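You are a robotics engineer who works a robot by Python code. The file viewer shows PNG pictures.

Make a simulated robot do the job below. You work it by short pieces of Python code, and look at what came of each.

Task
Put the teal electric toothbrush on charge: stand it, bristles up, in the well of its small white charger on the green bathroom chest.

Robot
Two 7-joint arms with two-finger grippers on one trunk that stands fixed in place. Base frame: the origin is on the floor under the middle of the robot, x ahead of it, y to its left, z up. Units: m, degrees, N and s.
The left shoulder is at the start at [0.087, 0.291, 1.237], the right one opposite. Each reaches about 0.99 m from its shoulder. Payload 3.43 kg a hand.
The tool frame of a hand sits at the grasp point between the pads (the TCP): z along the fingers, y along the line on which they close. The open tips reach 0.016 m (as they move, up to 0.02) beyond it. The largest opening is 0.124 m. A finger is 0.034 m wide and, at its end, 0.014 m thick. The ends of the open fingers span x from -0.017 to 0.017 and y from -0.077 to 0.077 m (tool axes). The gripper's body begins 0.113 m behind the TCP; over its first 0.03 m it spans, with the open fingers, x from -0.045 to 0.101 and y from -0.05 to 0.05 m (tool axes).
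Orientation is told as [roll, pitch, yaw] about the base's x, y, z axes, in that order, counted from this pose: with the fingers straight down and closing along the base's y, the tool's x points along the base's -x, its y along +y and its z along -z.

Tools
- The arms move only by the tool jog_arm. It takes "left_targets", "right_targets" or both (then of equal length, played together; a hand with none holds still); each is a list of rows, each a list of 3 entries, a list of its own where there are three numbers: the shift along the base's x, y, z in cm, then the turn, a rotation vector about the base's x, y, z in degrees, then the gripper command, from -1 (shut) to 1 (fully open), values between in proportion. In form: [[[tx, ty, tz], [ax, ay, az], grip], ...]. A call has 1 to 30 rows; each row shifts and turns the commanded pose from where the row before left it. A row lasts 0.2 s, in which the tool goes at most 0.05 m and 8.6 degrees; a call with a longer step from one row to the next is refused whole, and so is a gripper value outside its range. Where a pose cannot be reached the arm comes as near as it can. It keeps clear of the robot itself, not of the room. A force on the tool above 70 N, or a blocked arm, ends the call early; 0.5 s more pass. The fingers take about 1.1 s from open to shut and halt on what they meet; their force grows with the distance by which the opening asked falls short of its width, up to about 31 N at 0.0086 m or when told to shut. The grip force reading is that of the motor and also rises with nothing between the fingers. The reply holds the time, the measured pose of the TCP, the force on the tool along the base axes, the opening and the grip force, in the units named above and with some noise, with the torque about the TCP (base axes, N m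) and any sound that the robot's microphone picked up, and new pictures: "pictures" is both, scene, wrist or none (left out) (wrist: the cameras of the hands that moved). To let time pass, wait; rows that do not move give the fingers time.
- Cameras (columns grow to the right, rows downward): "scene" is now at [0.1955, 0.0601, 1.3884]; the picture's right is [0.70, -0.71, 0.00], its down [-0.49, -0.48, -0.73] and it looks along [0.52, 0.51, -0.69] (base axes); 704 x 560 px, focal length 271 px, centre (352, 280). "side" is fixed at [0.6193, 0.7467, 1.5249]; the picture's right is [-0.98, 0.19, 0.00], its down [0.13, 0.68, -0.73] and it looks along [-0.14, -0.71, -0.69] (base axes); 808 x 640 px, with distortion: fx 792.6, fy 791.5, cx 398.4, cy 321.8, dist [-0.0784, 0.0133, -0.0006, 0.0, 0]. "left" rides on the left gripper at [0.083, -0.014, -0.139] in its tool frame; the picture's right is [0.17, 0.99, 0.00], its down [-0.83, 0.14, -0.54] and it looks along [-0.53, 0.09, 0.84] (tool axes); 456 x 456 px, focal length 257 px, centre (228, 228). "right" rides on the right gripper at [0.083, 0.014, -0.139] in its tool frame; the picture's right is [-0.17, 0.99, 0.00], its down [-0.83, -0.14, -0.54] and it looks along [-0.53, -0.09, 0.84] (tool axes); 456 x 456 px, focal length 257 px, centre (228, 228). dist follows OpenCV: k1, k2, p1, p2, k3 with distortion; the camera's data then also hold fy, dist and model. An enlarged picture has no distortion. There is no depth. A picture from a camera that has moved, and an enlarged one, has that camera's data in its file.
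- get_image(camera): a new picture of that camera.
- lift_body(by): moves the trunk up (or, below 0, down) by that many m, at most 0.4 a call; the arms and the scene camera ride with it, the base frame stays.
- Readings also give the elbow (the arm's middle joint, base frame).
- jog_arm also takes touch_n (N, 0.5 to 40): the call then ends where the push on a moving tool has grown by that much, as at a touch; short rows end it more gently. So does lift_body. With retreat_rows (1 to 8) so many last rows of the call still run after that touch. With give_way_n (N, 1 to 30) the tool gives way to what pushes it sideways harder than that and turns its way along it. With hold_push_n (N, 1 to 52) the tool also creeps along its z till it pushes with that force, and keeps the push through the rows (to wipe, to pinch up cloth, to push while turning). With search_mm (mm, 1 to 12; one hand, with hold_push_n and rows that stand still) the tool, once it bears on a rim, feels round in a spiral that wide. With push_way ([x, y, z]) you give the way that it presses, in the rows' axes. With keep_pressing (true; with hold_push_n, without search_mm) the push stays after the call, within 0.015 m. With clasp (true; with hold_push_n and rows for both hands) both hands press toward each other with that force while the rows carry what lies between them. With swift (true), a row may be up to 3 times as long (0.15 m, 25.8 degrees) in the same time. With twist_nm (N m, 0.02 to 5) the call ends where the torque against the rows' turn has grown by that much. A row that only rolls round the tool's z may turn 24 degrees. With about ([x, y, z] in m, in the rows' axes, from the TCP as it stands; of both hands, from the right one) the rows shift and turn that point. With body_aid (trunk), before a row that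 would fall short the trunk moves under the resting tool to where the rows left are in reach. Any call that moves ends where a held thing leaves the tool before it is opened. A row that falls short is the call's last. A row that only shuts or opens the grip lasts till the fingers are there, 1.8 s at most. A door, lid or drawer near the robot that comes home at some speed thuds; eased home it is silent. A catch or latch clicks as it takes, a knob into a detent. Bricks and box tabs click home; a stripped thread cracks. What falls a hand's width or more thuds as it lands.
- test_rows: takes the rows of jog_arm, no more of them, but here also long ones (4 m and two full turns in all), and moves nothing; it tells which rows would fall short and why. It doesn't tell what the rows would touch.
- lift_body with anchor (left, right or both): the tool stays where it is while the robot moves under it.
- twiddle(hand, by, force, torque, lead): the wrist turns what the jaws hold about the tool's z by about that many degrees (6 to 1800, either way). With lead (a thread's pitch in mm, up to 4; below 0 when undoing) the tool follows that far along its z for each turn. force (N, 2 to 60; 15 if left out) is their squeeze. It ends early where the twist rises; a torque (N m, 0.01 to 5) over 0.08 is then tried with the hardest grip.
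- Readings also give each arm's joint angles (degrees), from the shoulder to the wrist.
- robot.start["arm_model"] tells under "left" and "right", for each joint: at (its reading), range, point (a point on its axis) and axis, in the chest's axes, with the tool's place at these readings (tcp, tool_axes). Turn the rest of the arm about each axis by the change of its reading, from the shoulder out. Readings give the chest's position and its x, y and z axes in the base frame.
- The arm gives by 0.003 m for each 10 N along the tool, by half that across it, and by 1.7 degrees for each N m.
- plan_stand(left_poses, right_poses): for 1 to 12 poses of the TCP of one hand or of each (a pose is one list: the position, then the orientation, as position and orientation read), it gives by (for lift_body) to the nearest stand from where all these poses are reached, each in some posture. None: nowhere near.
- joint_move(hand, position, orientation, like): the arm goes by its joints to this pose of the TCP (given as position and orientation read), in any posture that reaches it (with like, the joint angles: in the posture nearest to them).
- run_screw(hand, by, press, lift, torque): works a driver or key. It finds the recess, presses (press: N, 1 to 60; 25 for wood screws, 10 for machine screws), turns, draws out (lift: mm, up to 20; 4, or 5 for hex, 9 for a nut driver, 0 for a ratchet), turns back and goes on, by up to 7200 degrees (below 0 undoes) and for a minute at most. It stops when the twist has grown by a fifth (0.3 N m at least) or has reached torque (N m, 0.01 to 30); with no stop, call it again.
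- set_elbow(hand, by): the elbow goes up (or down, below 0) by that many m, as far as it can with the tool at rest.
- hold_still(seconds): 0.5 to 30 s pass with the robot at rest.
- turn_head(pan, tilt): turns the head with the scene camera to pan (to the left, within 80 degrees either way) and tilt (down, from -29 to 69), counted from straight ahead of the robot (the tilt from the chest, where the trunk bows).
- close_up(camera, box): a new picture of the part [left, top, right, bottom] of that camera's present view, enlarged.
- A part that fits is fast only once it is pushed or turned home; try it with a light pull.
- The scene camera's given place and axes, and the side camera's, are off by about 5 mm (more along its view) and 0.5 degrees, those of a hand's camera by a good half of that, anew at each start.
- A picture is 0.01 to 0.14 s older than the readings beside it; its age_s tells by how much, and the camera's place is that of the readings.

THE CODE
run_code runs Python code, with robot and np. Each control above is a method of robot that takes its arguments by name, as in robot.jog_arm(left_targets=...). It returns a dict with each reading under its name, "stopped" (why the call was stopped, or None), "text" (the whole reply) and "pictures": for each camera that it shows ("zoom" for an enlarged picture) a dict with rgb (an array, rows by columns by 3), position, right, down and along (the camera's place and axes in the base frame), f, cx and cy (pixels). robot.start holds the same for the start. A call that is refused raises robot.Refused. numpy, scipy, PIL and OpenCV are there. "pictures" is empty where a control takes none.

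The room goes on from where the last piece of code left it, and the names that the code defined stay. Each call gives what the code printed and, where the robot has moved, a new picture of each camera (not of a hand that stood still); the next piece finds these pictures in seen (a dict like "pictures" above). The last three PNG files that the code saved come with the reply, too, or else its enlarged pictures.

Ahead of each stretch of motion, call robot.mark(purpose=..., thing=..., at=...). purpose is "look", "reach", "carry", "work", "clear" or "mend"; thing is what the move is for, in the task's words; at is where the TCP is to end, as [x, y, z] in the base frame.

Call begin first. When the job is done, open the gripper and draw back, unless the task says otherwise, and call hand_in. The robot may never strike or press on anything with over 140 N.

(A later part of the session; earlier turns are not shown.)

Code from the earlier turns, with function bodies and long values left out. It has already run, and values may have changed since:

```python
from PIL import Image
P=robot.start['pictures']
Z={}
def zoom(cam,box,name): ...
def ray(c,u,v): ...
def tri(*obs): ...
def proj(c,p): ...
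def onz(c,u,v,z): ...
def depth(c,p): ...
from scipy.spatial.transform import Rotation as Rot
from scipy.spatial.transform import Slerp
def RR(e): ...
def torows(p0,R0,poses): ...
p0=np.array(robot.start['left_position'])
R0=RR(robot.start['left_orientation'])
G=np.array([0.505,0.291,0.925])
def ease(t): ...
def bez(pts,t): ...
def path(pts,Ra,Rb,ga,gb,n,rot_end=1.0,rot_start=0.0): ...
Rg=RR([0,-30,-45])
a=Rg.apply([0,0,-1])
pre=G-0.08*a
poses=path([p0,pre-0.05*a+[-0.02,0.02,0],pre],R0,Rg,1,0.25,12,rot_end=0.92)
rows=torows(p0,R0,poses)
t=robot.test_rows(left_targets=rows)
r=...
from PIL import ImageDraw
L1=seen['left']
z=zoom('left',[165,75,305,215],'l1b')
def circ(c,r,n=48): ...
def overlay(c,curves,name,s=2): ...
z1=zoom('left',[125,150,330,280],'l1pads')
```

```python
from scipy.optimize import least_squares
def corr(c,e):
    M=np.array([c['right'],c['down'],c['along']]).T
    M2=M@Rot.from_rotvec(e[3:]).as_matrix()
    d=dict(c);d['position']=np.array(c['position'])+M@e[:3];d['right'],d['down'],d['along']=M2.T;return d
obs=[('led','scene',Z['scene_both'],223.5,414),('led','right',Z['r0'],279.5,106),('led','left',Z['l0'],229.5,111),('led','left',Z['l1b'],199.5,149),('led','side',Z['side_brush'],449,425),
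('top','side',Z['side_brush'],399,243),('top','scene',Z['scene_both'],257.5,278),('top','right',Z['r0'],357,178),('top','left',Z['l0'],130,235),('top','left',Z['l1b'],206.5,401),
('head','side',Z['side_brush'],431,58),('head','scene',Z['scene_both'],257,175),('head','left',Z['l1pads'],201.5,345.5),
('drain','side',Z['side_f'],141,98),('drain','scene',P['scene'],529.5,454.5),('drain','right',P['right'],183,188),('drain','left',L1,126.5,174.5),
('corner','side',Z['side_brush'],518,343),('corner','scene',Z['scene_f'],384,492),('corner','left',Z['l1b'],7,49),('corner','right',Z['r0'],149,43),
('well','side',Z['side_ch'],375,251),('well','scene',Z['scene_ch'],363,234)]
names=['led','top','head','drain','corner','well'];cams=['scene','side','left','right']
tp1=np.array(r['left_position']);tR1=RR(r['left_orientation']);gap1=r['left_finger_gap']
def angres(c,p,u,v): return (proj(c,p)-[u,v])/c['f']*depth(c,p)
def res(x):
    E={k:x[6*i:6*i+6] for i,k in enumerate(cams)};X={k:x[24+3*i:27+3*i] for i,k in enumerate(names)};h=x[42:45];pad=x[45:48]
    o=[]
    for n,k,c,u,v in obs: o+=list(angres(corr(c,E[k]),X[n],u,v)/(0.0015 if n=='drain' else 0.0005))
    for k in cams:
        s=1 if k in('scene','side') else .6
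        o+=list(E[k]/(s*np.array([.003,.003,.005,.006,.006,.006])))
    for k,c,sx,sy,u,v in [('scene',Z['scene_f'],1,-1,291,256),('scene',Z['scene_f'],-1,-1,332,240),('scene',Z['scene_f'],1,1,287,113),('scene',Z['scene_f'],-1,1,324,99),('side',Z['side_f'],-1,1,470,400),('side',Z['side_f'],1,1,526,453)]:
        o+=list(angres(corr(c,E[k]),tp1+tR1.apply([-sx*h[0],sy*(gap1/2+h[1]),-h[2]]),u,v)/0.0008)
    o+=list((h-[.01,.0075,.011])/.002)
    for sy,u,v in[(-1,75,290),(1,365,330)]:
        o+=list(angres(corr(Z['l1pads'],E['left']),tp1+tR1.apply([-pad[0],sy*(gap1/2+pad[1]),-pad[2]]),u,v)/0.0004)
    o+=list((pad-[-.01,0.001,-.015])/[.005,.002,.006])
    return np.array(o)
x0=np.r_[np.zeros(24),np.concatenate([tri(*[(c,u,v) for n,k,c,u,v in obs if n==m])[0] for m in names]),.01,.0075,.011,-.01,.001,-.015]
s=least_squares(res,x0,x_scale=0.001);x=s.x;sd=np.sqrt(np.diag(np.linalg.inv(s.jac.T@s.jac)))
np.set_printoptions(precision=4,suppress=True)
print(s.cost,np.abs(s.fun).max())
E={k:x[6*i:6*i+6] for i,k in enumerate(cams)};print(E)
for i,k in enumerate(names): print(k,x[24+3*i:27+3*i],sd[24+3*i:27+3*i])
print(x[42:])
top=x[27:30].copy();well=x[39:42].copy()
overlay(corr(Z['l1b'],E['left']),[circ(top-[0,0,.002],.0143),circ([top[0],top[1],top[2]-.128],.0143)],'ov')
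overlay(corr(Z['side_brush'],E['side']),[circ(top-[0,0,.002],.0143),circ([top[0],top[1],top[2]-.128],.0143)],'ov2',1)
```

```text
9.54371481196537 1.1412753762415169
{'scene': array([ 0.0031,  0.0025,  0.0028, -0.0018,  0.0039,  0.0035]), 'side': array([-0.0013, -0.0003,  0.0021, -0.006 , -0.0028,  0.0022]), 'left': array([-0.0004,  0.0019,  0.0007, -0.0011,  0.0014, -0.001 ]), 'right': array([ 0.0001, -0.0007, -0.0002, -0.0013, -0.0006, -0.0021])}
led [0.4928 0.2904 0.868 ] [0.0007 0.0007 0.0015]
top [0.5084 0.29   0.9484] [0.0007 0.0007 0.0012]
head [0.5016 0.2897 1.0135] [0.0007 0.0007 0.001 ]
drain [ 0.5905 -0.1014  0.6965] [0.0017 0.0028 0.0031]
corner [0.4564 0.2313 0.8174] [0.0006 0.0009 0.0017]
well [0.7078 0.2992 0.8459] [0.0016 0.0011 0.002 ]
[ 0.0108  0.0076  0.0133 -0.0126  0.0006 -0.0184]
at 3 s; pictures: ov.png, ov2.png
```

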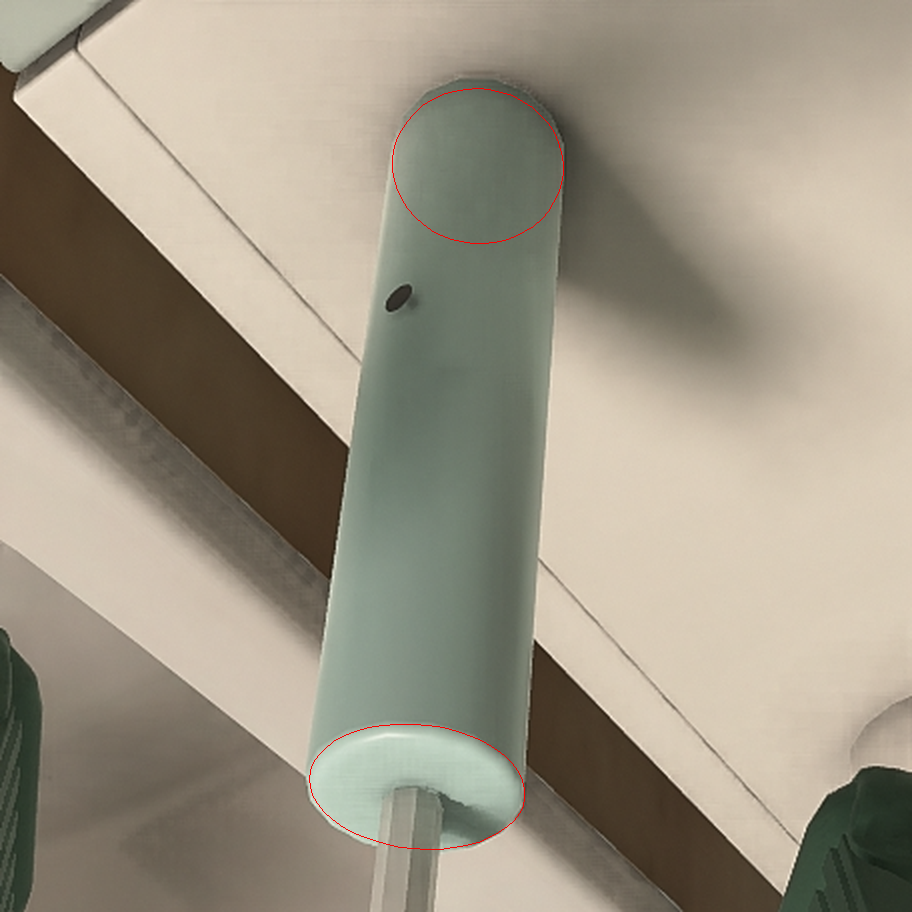

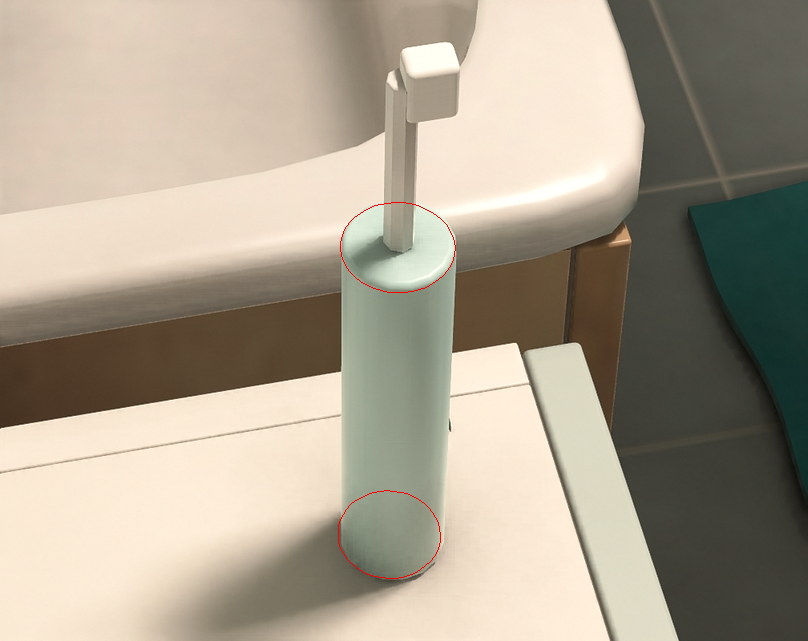

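```python
G=np.array([0.5082,0.2899,0.915])
poses=path([tp1,G],Rg,Rg,0.25,-0.2,7)
rows=torows(tp1,Rg,poses)+[[[0,0,0],[0,0,0],g] for g in(-0.42,-0.55,-0.7,-1)]
robot.mark(purpose='reach',thing='teal electric toothbrush',at=G.tolist())
r=robot.jog_arm(left_targets=rows,pictures='none');print(r['text'])
rg=r
zoom('left',[150,70,320,350],'l2')
zoom('scene',[335,255,405,385],'scene_g')
```

```text
time_s: 6.1
left_position: [0.507, 0.2927, 0.9166]
left_orientation: [-0.1, -29.7, -45.2]
left_contact_force: [-0.6, -0.4, 0.5]
left_mean force: [-0.25, -0.04, -0.17]
left_wrist_torque: [0.02, 0.0, 0.01]
left_finger_gap: 0.0285
left_grasp_force: 28.2
left_joint angles: [-19.7, 123.9, 27.0, 131.6, -26.1, -10.7, 104.6]
left_elbow: [0.2804, 0.6008, 1.3581]
right_position: [0.4314, 0.0404, 1.1488]
right_orientation: [0.1, -0.1, 0.0]
right_contact_force: [0.3, 0.1, -0.2]
right_mean force: [0.02, -0.06, -0.02]
right_wrist_torque: [0.0, 0.02, 0.01]
right_finger_gap: 0.1241
right_grasp_force: 0.1
right_joint angles: [157.6, -2.1, -89.7, 97.1, -83.6, 35.8, -168.7]
right_elbow: [0.3961, -0.243, 1.4654]
left joints allow a turn about the tool's z of: [280.0, -60.0]
trunk travel left (down, up): [-0.392, 0.199]
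chest position: [0.0708, -0.0001, 1.2467]
chest axes: [[0.8548, 0.0, -0.5189], [0.0, 1.0, 0.0], [0.5189, 0.0, 0.8548]]
head pan, tilt: [44.8, 43.4]
l2 (456, 456, 3) {'position': array([0.3964, 0.3816, 0.9958]), 'right': array([ 0.5963,  0.7983, -0.0843]), 'down': array([ 0.4195, -0.2204,  0.8806]), 'along': array([ 0.6845, -0.5604, -0.4663]), 'f': 418.8, 'cx': 216.6, 'cy': 257.3, 'age_s': 0.021}
scene_g (560, 704, 3) {'position': array([0.1954, 0.0601, 1.3887]), 'right': array([ 0.7047, -0.7095,  0.    ]), 'down': array([-0.4871, -0.4838, -0.7271]), 'along': array([ 0.5159,  0.5124, -0.6865]), 'f': 1167.6, 'cx': 274.5, 'cy': 107.7, 'age_s': 0.022}
at 6 s; pictures: scene, left, side, l2.png, scene_g.png
```

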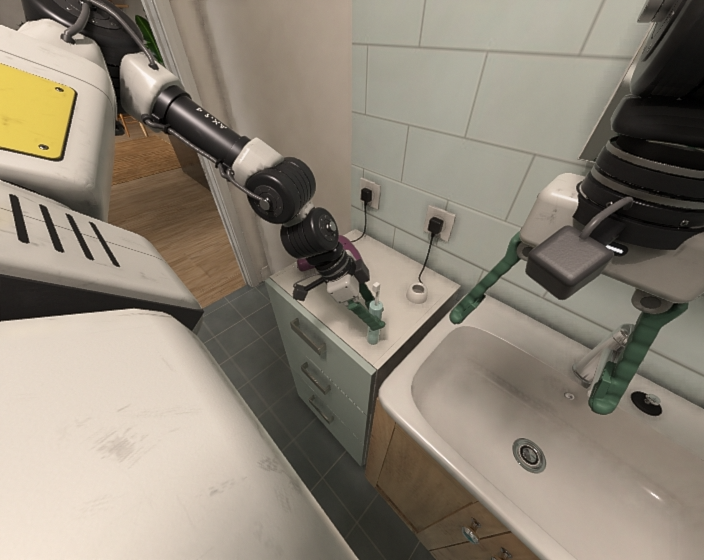

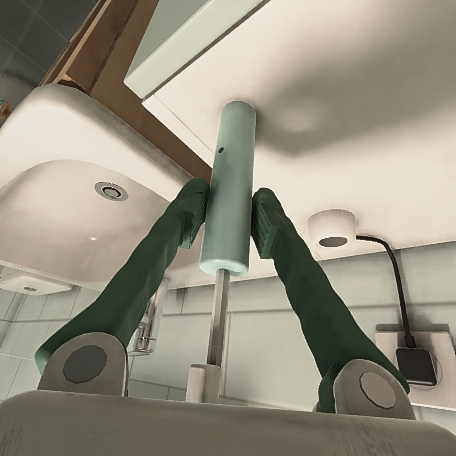

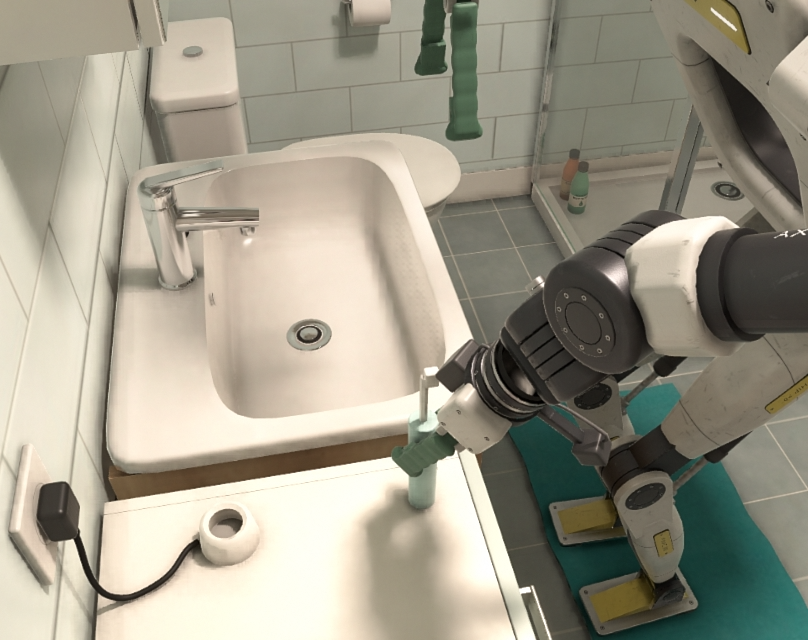

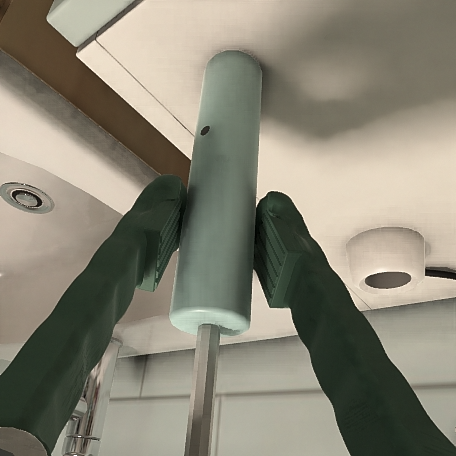

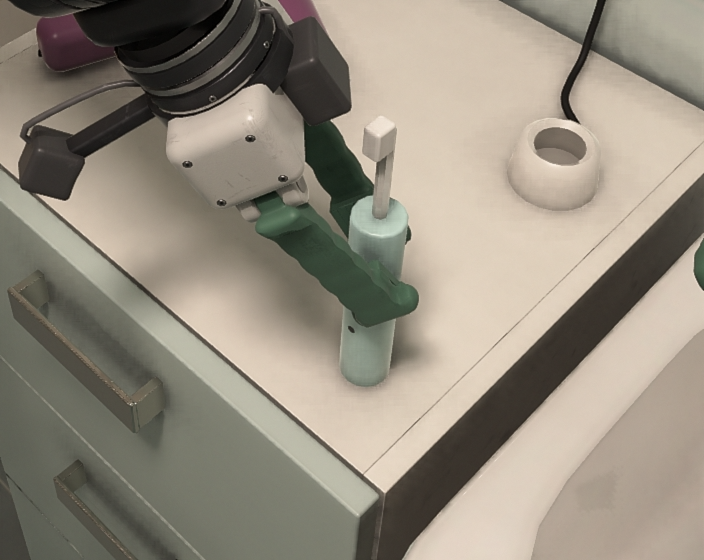

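```python
print('well check',tri((corr(Z['l2'],E['left']),388,280),(corr(Z['side_ch'],E['side']),375,251),(corr(Z['scene_ch'],E['scene']),363,234)))
pg=np.array(rg['left_position']);Rgm=RR(rg['left_orientation'])
foot_t=Rgm.inv().apply(np.array([0.5084,0.2903,0.818])-pg)
Rw=RR([0,0,15])*Rgm
H=np.array([well[0],well[1],0.861])-Rw.apply(foot_t)
poses=path([pg,pg+[0,0,.09],H+[-0.03,0,.055],H],Rgm,Rw,-1,-1,14,rot_start=0.12,rot_end=0.9)
rows=torows(pg,Rgm,poses)
for q,Q,g in poses: print(q+Q.apply(foot_t))
t=robot.test_rows(left_targets=rows+[[[0,0,-4],[0,0,0],-1]]);print(t['text'])
if 'every row' in t['text']:
    robot.mark(purpose='carry',thing='teal electric toothbrush',at=(H-[0,0,.033]).tolist())
    r=robot.jog_arm(left_targets=rows,pictures='none');print(r['text'])
    zoom('left',[185,55,295,165],'l3')
    zoom('scene',[395,265,440,310],'scene_h')
    zoom('side',[165,450,300,585],'side_h')
```

```text
well check (array([0.7077, 0.3   , 0.848 ]), [0.0018, 0.0006, 0.0017])
[0.5085 0.2903 0.8216]
[0.5098 0.2904 0.8317]
[0.5149 0.2906 0.8464]
[0.5265 0.2912 0.8626]
[0.5449 0.2922 0.8768]
[0.5681 0.2933 0.8872]
[0.5939 0.2946 0.8934]
[0.6203 0.2959 0.8956]
[0.6457 0.297  0.8939]
[0.6684 0.298  0.8888]
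[0.6867 0.2987 0.881 ]
[0.6994 0.2991 0.8718]
[0.7059 0.2992 0.8641]
[0.7078 0.2992 0.861 ]
every row is in reach
time_s: 9.2
left_position: [0.7091, 0.3013, 0.9595]
left_orientation: [-0.2, -30.3, -29.9]
left_contact_force: [0.0, 0.4, -0.4]
left_wrist_torque: [0.02, 0.0, -0.01]
left_finger_gap: 0.0285
left_grasp_force: 27.9
left_joint angles: [-30.1, 138.3, 43.2, 99.2, -32.6, 3.3, 118.2]
left_elbow: [0.3661, 0.5317, 1.3597]
right_position: [0.4316, 0.0405, 1.1489]
right_orientation: [0.1, -0.1, 0.0]
right_contact_force: [-0.2, -0.4, -0.4]
right_wrist_torque: [-0.01, -0.01, -0.01]
right_finger_gap: 0.1241
right_grasp_force: 0.1
right_joint angles: [157.7, -2.1, -89.7, 97.1, -83.6, 35.8, -168.7]
right_elbow: [0.3961, -0.243, 1.4654]
left joints allow a turn about the tool's z of: [290.0, -60.0]
trunk travel left (down, up): [-0.392, 0.199]
chest position: [0.0709, 0.0, 1.2465]
chest axes: [[0.8547, -0.0001, -0.5192], [0.0, 1.0, -0.0001], [0.5192, 0.0001, 0.8547]]
head pan, tilt: [44.8, 43.4]
l3 (456, 456, 3) {'position': array([0.5764, 0.3593, 1.0381]), 'right': array([ 0.3694,  0.9254, -0.0852]), 'down': array([ 0.4567, -0.1009,  0.8839]), 'along': array([ 0.8094, -0.3654, -0.4598]), 'f': 1065.9, 'cx': 178.3, 'cy': 717.2, 'age_s': 0.042}
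scene_h (560, 704, 3) {'position': array([0.1956, 0.0602, 1.3885]), 'right': array([ 0.7047, -0.7095,  0.    ]), 'down': array([-0.4872, -0.4838, -0.727 ]), 'along': array([ 0.5158,  0.5123, -0.6866]), 'f': 3373.1, 'cx': -463.1, 'cy': 186.7, 'age_s': 0.043}
side_h (641, 808, 3) {'position': array([0.6193, 0.7467, 1.5249]), 'right': array([-0.9808,  0.1948,  0.    ]), 'down': array([ 0.1341,  0.675 , -0.7256]), 'along': array([-0.1414, -0.7117, -0.6881]), 'f': 3655.1, 'cx': 1178.2, 'cy': -594.3, 'age_s': 0.038}
at 9 s; pictures: scene, left, side, l3.png, scene_h.png, side_h.png
```

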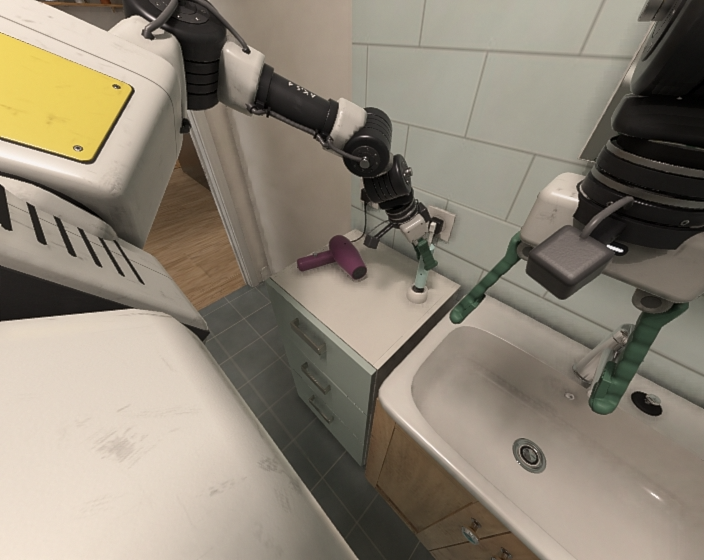

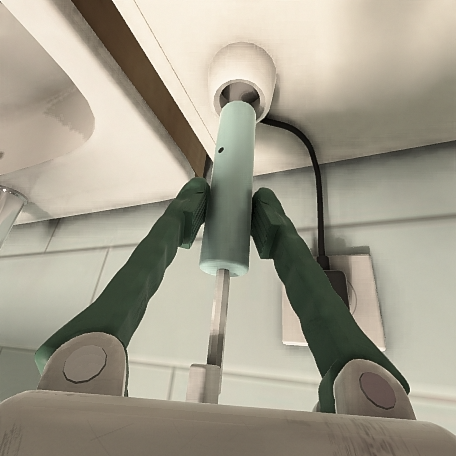

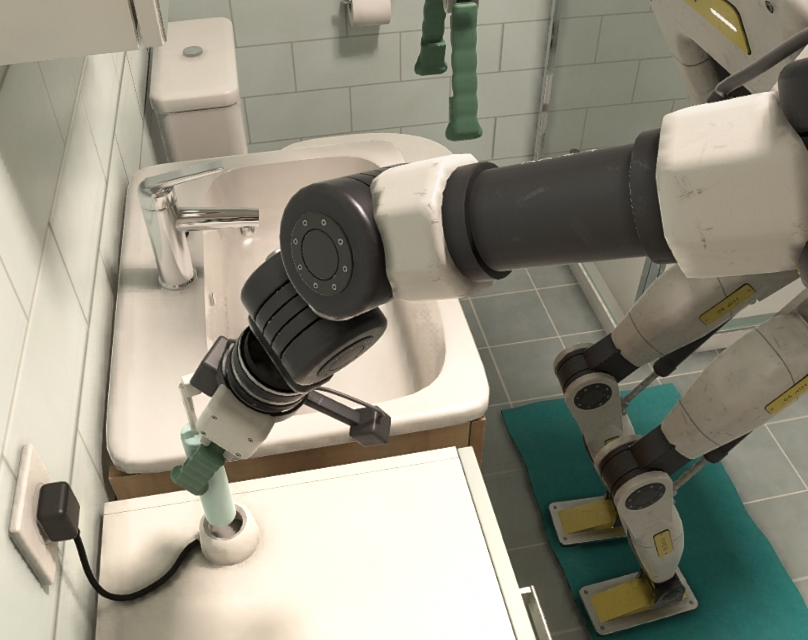

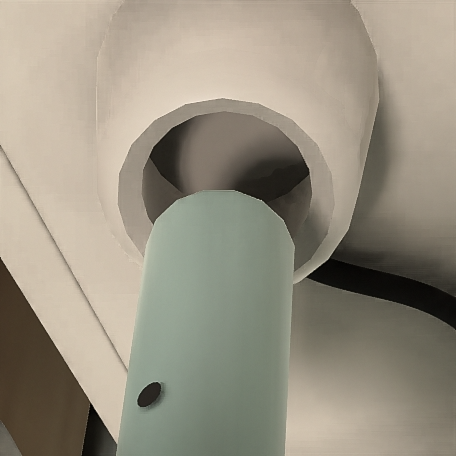

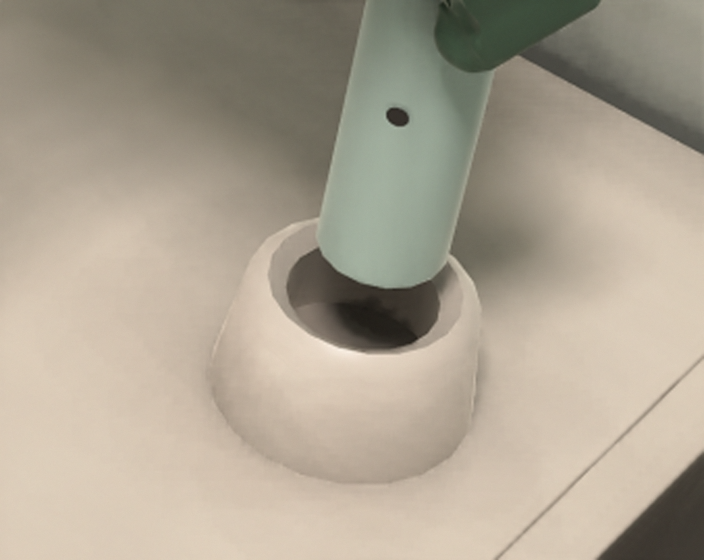

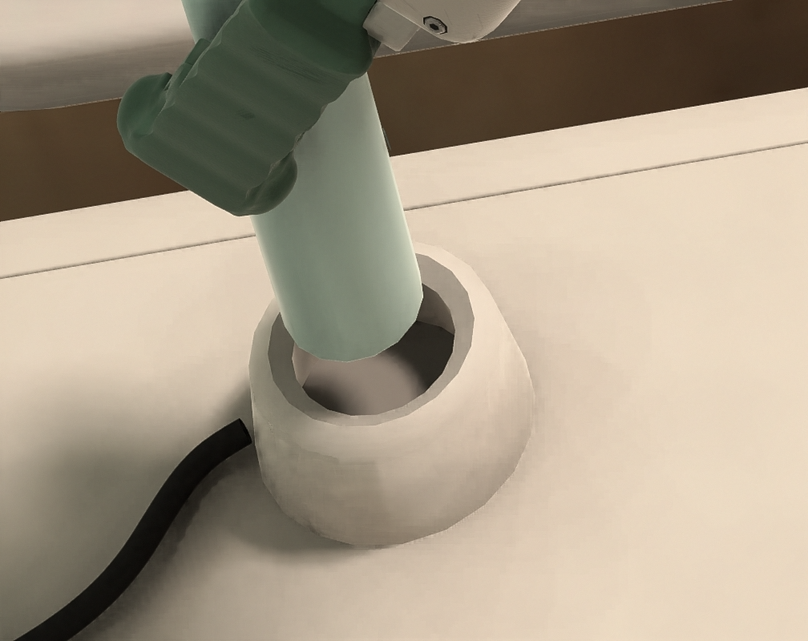

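```python
CL=corr(Z['l3'],E['left']);CS=corr(Z['scene_h'],E['scene']);CD=corr(Z['side_h'],E['side'])
def fitc(ob,x0,r=None):
    def f(x):
        return [np.linalg.norm(onz(c,u,v,x[2])[:2]-x[:2])-(x[3] if r is None else r) for c,pts in ob for u,v in pts]
    s=least_squares(f,x0,x_scale=.001);return s.x,np.abs(s.fun).max()
ft=fitc([(CL,[(155,222),(175,202),(204,190),(235,190),(264,201),(285,224),(294,247)]),(CS,[(323,256),(341,274),(368,285),(398,289),(425,283),(442,268)]),(CD,[(297,347),(320,359),(349,361),(377,355),(402,339),(417,318)])],[.709,.299,.861,.0143])
wl=fitc([(CL,[(142,174),(152,147),(172,125),(200,113),(225,111),(250,115),(285,134),(310,170)]),(CS,[(287,287),(298,260),(302,322),(345,347),(385,352),(420,340),(440,308)]),(CD,[(292,362),(303,391),(335,413),(375,414),(415,398),(444,370),(454,335),(440,297)])],[.708,.299,.846,.017])
print(ft,wl,wl[0]-ft[0])
overlay(CL,[circ(ft[0][:3],ft[0][3]),circ(wl[0][:3],wl[0][3]),circ([*ft[0][:2],wl[0][2]],ft[0][3])],'ov')
overlay(CD,[circ(ft[0][:3],ft[0][3]),circ(wl[0][:3],wl[0][3]),circ([*ft[0][:2],wl[0][2]],ft[0][3])],'ov2',1)
```

```text
(array([0.7093, 0.2988, 0.8623, 0.0145]), np.float64(0.00037754748552809754)) (array([0.7077, 0.2992, 0.846 , 0.0171]), np.float64(0.0005912721340617377)) [-0.0016  0.0004 -0.0163  0.0026]
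at 9 s; pictures: ov.png, ov2.png
```

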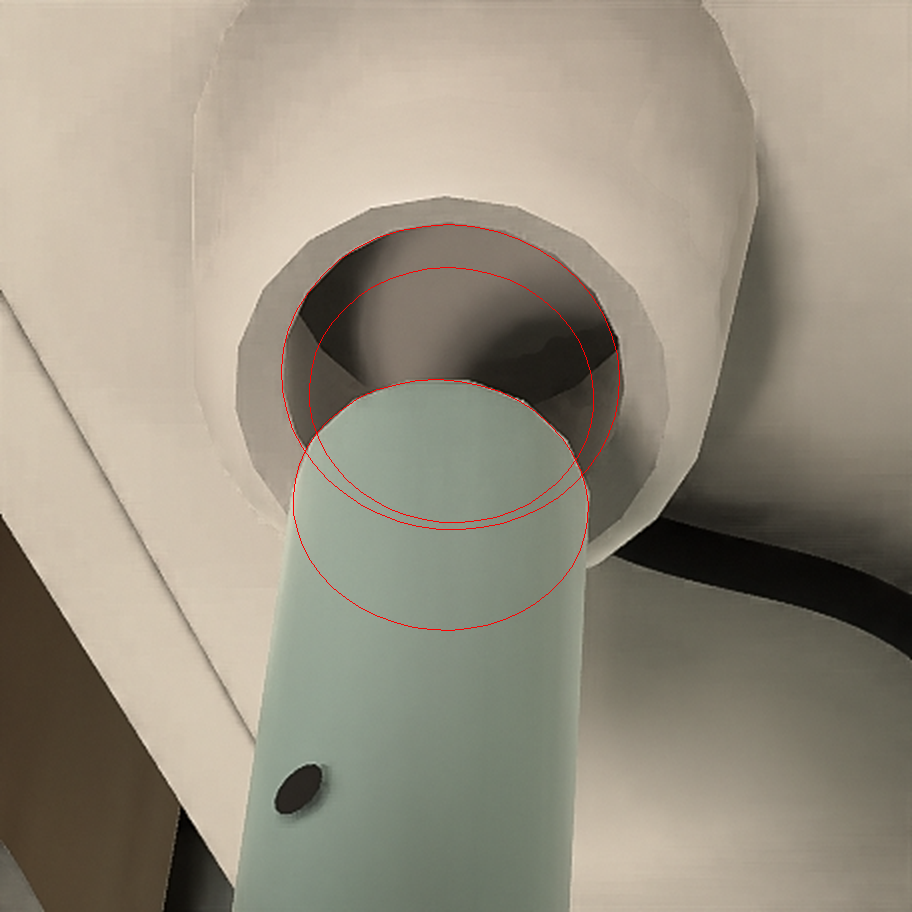

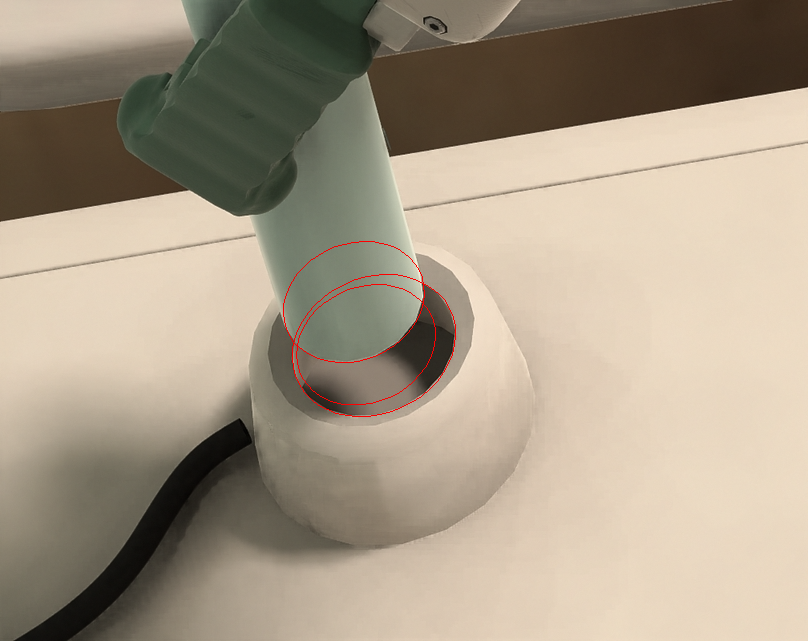

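```python
rows=[[[-0.08,0.02,-0.4],[0,0,0],-1],[[-0.08,0.02,-0.5],[0,0,0],-1]]+[[[0,0,d],[0,0,0],-1] for d in(-.5,-.5,-.5,-.4,-.3,-.2,-.12,-.1,-.1,-.1)]
robot.mark(purpose='carry',thing='teal electric toothbrush',at=[0.7075,0.3017,0.926])
r=robot.jog_arm(left_targets=rows,touch_n=3,pictures='none');print(r['stopped']);print(r['text'])
zoom('left',[180,60,300,180],'l4')
zoom('scene',[395,265,440,310],'scene_i')
zoom('side',[165,450,300,585],'side_i')
```

```text
stopped in row 12 (left hand): the force on the tool changed by as much as was asked; the commanded pose now lies on the row's line, as far along as the tool got
time_s: 12.3
left_position: [0.7051, 0.2996, 0.9238]
left_orientation: [-0.1, -30.4, -30.1]
left_contact_force: [-0.5, 0.9, -0.7]
left_wrist_torque: [0.05, 0.04, 0.0]
left_finger_gap: 0.0285
left_grasp_force: 27.6
left_joint angles: [-34.1, 138.6, 42.4, 98.8, -29.5, 0.4, 117.1]
left_elbow: [0.371, 0.5292, 1.3403]
right_position: [0.4313, 0.0405, 1.1488]
right_orientation: [0.1, 0.0, 0.0]
right_contact_force: [0.0, -0.4, 0.2]
right_wrist_torque: [0.01, 0.02, 0.02]
right_finger_gap: 0.1241
right_grasp_force: 0.1
right_joint angles: [157.7, -2.1, -89.7, 97.1, -83.6, 35.8, -168.7]
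right_elbow: [0.3961, -0.243, 1.4654]
left joints allow a turn about the tool's z of: [290.0, -60.0]
trunk travel left (down, up): [-0.392, 0.199]
chest position: [0.0707, 0.0, 1.2465]
chest axes: [[0.8547, 0.0, -0.5191], [0.0, 1.0, -0.0001], [0.5191, 0.0001, 0.8547]]
head pan, tilt: [44.8, 43.4]
stopped in row 12 (left hand): the force on the tool changed by as much as was asked; the commanded pose now lies on the row's line, as far along as the tool got
l4 (456, 456, 3) {'position': array([0.5755, 0.3591, 1.0024]), 'right': array([ 0.3701,  0.925 , -0.0866]), 'down': array([ 0.455 , -0.0992,  0.8849]), 'along': array([ 0.81  , -0.3669, -0.4576]), 'f': 977.1, 'cx': 182.4, 'cy': 638.4, 'age_s': 0.016}
scene_i (560, 704, 3) {'position': array([0.1954, 0.0602, 1.3885]), 'right': array([ 0.7047, -0.7095,  0.0001]), 'down': array([-0.487 , -0.4839, -0.7271]), 'along': array([ 0.5159,  0.5124, -0.6865]), 'f': 3373.1, 'cx': -463.1, 'cy': 186.7, 'age_s': 0.017}
side_i (641, 808, 3) {'position': array([0.6193, 0.7467, 1.5249]), 'right': array([-0.9808,  0.1948,  0.    ]), 'down': array([ 0.1341,  0.675 , -0.7256]), 'along': array([-0.1414, -0.7117, -0.6881]), 'f': 3655.1, 'cx': 1178.2, 'cy': -594.3, 'age_s': 0.045}
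at 12 s; pictures: scene, left, side, l4.png, scene_i.png, side_i.png
```

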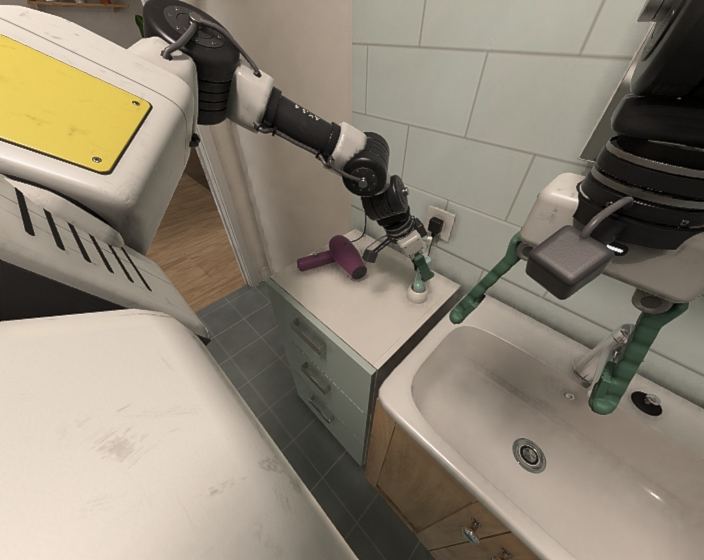

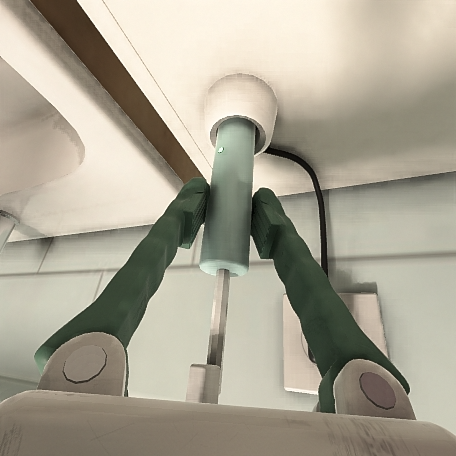

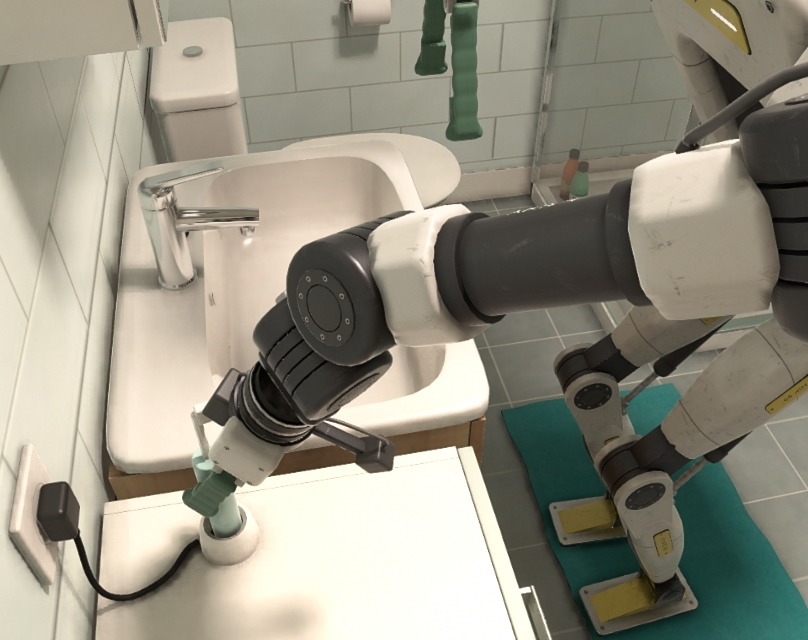

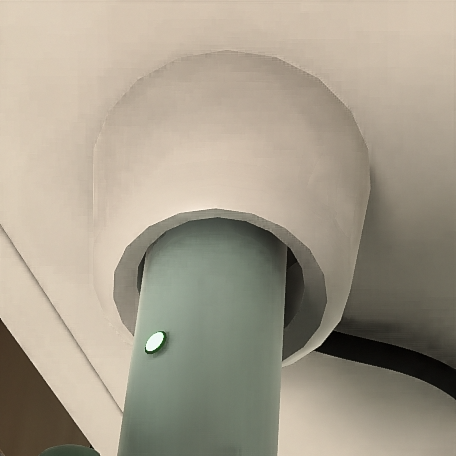

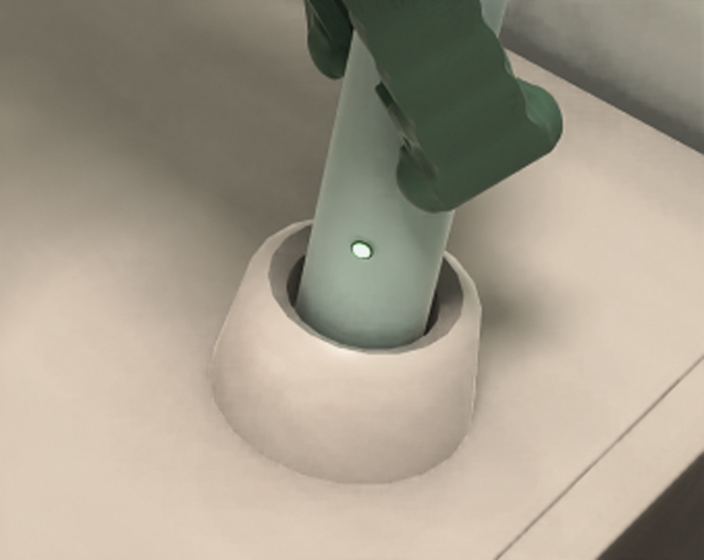

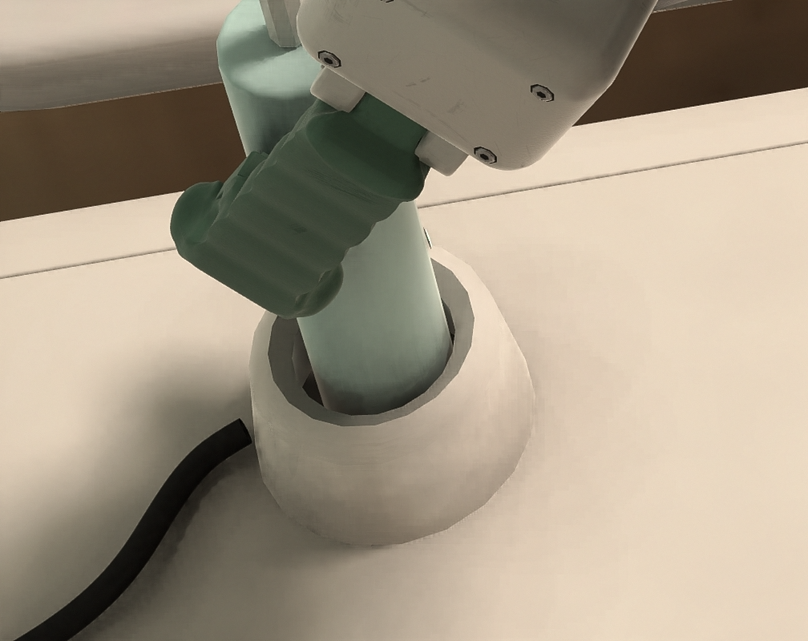

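```python
pc=np.array(r['left_position']);Rc=RR(r['left_orientation']);b=Rc.apply([0,0,-1]);hb=np.array([b[0],b[1],0]);hb/=np.linalg.norm(hb)
end=pc-0.16*hb+[0,0,.13]
poses=path([pc,pc-0.05*hb+[0,0,.06],end],Rc,Rc,0.2,1,9)
rows=[[[0,0,0],[0,0,0],g] for g in(-0.45,0.2)]+torows(pc,Rc,poses)
t=robot.test_rows(left_targets=rows);print(t['text'])
if 'every row' in t['text']:
    robot.mark(purpose='clear',thing='teal electric toothbrush',at=end.tolist())
    r=robot.jog_arm(left_targets=rows,pictures='none');print(r['text'])
    zoom('scene',[390,220,460,310],'scene_e')
    zoom('side',[130,385,300,585],'side_e')
    zoom('left',[170,110,300,290],'l5')
```

```text
every row is in reach
time_s: 15.5
left_position: [0.5681, 0.3801, 1.0533]
left_orientation: [0.3, -30.1, -30.0]
left_contact_force: [0.2, 0.5, 0.0]
left_wrist_torque: [0.01, -0.02, 0.0]
left_finger_gap: 0.1238
left_grasp_force: 0.0
left_joint angles: [-2.3, 115.4, 36.7, 123.1, -50.3, 5.5, 115.7]
left_elbow: [0.2075, 0.6277, 1.3754]
right_position: [0.4313, 0.0403, 1.1489]
right_orientation: [0.1, 0.0, 0.0]
right_contact_force: [-0.6, -0.4, -0.4]
right_wrist_torque: [0.03, -0.02, 0.01]
right_finger_gap: 0.1241
right_grasp_force: 0.1
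right_joint angles: [157.6, -2.0, -89.7, 97.1, -83.6, 35.8, -168.7]
right_elbow: [0.3961, -0.243, 1.4654]
left joints allow a turn about the tool's z of: [290.0, -50.0]
trunk travel left (down, up): [-0.392, 0.199]
chest position: [0.0707, -0.0001, 1.2465]
chest axes: [[0.8548, 0.0, -0.519], [0.0, 1.0, 0.0], [0.519, 0.0, 0.8548]]
head pan, tilt: [44.8, 43.4]
scene_e (560, 704, 3) {'position': array([0.1953, 0.06  , 1.3885]), 'right': array([ 0.7047, -0.7095,  0.0001]), 'down': array([-0.487 , -0.4838, -0.7272]), 'along': array([ 0.516 ,  0.5124, -0.6864]), 'f': 1686.5, 'cx': -102.2, 'cy': 373.3, 'age_s': 0.02}
side_e (641, 808, 3) {'position': array([0.6193, 0.7467, 1.5249]), 'right': array([-0.9808,  0.1948,  0.    ]), 'down': array([ 0.1341,  0.675 , -0.7256]), 'along': array([-0.1414, -0.7117, -0.6881]), 'f': 2477.8, 'cx': 985.1, 'cy': -198.2, 'age_s': 0.016}
l5 (456, 456, 3) {'position': array([0.4372, 0.4382, 1.1316]), 'right': array([ 0.3647,  0.9277, -0.0788]), 'down': array([ 0.4571, -0.1047,  0.8833]), 'along': array([ 0.8112, -0.3582, -0.4622]), 'f': 651.4, 'cx': 210.3, 'cy': 298.9, 'age_s': 0.019}
at 15 s; pictures: scene, left, side, scene_e.png, side_e.png, l5.png
```

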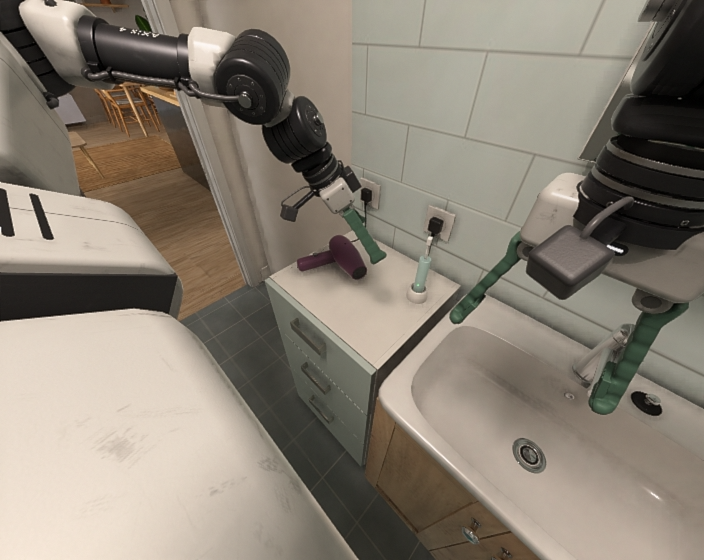

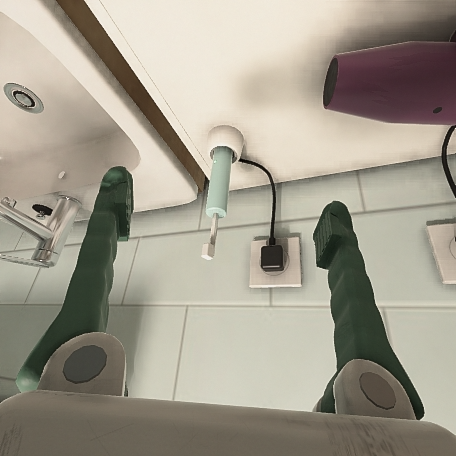

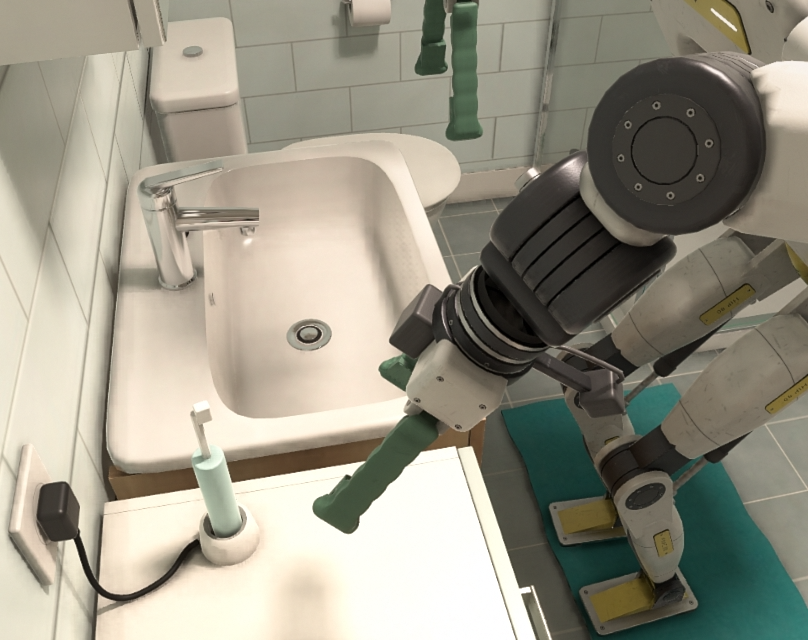

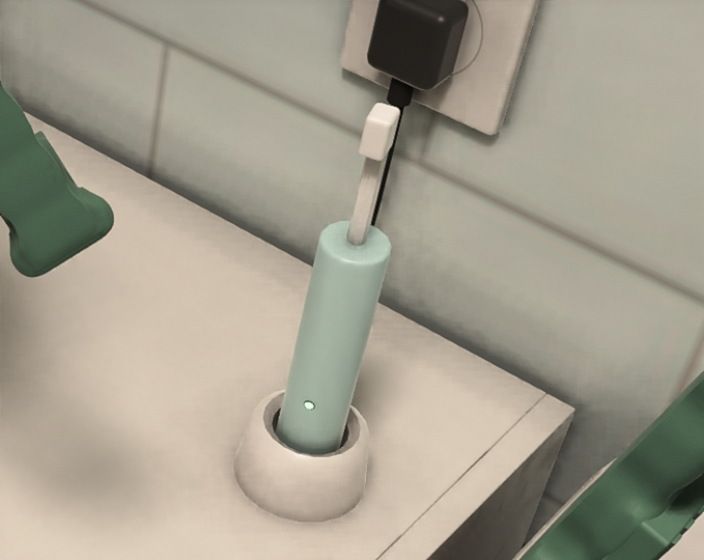

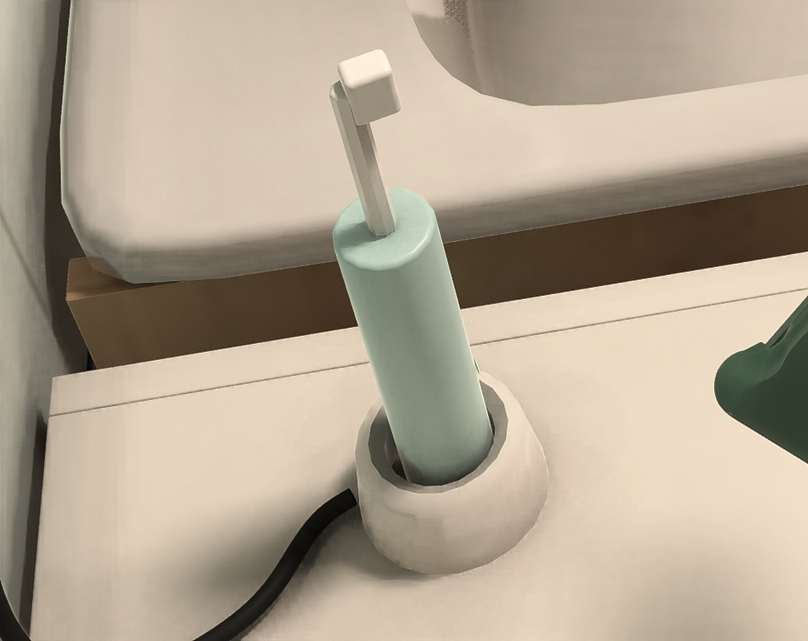

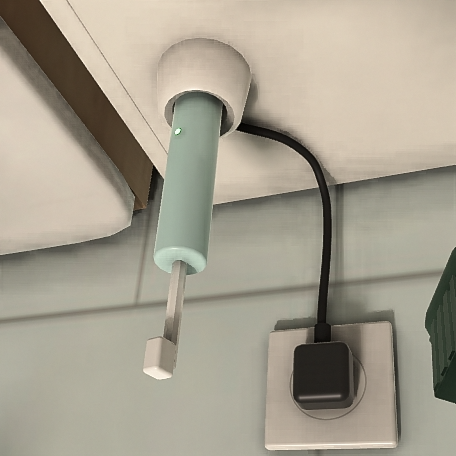

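```python
print(tri((corr(Z['scene_e'],E['scene']),355.5,241),(corr(Z['side_e'],E['side']),384,228),(corr(Z['l5'],E['left']),179.5,262)),well)
```

```text
(array([0.7069, 0.2992, 0.955 ]), [0.0005, 0.0005, 0.0008]) [0.7078 0.2992 0.8459]
at 15 s; pictures: none, as the robot has not moved
```

Request:
hand_in()

```text
Handed in.
```

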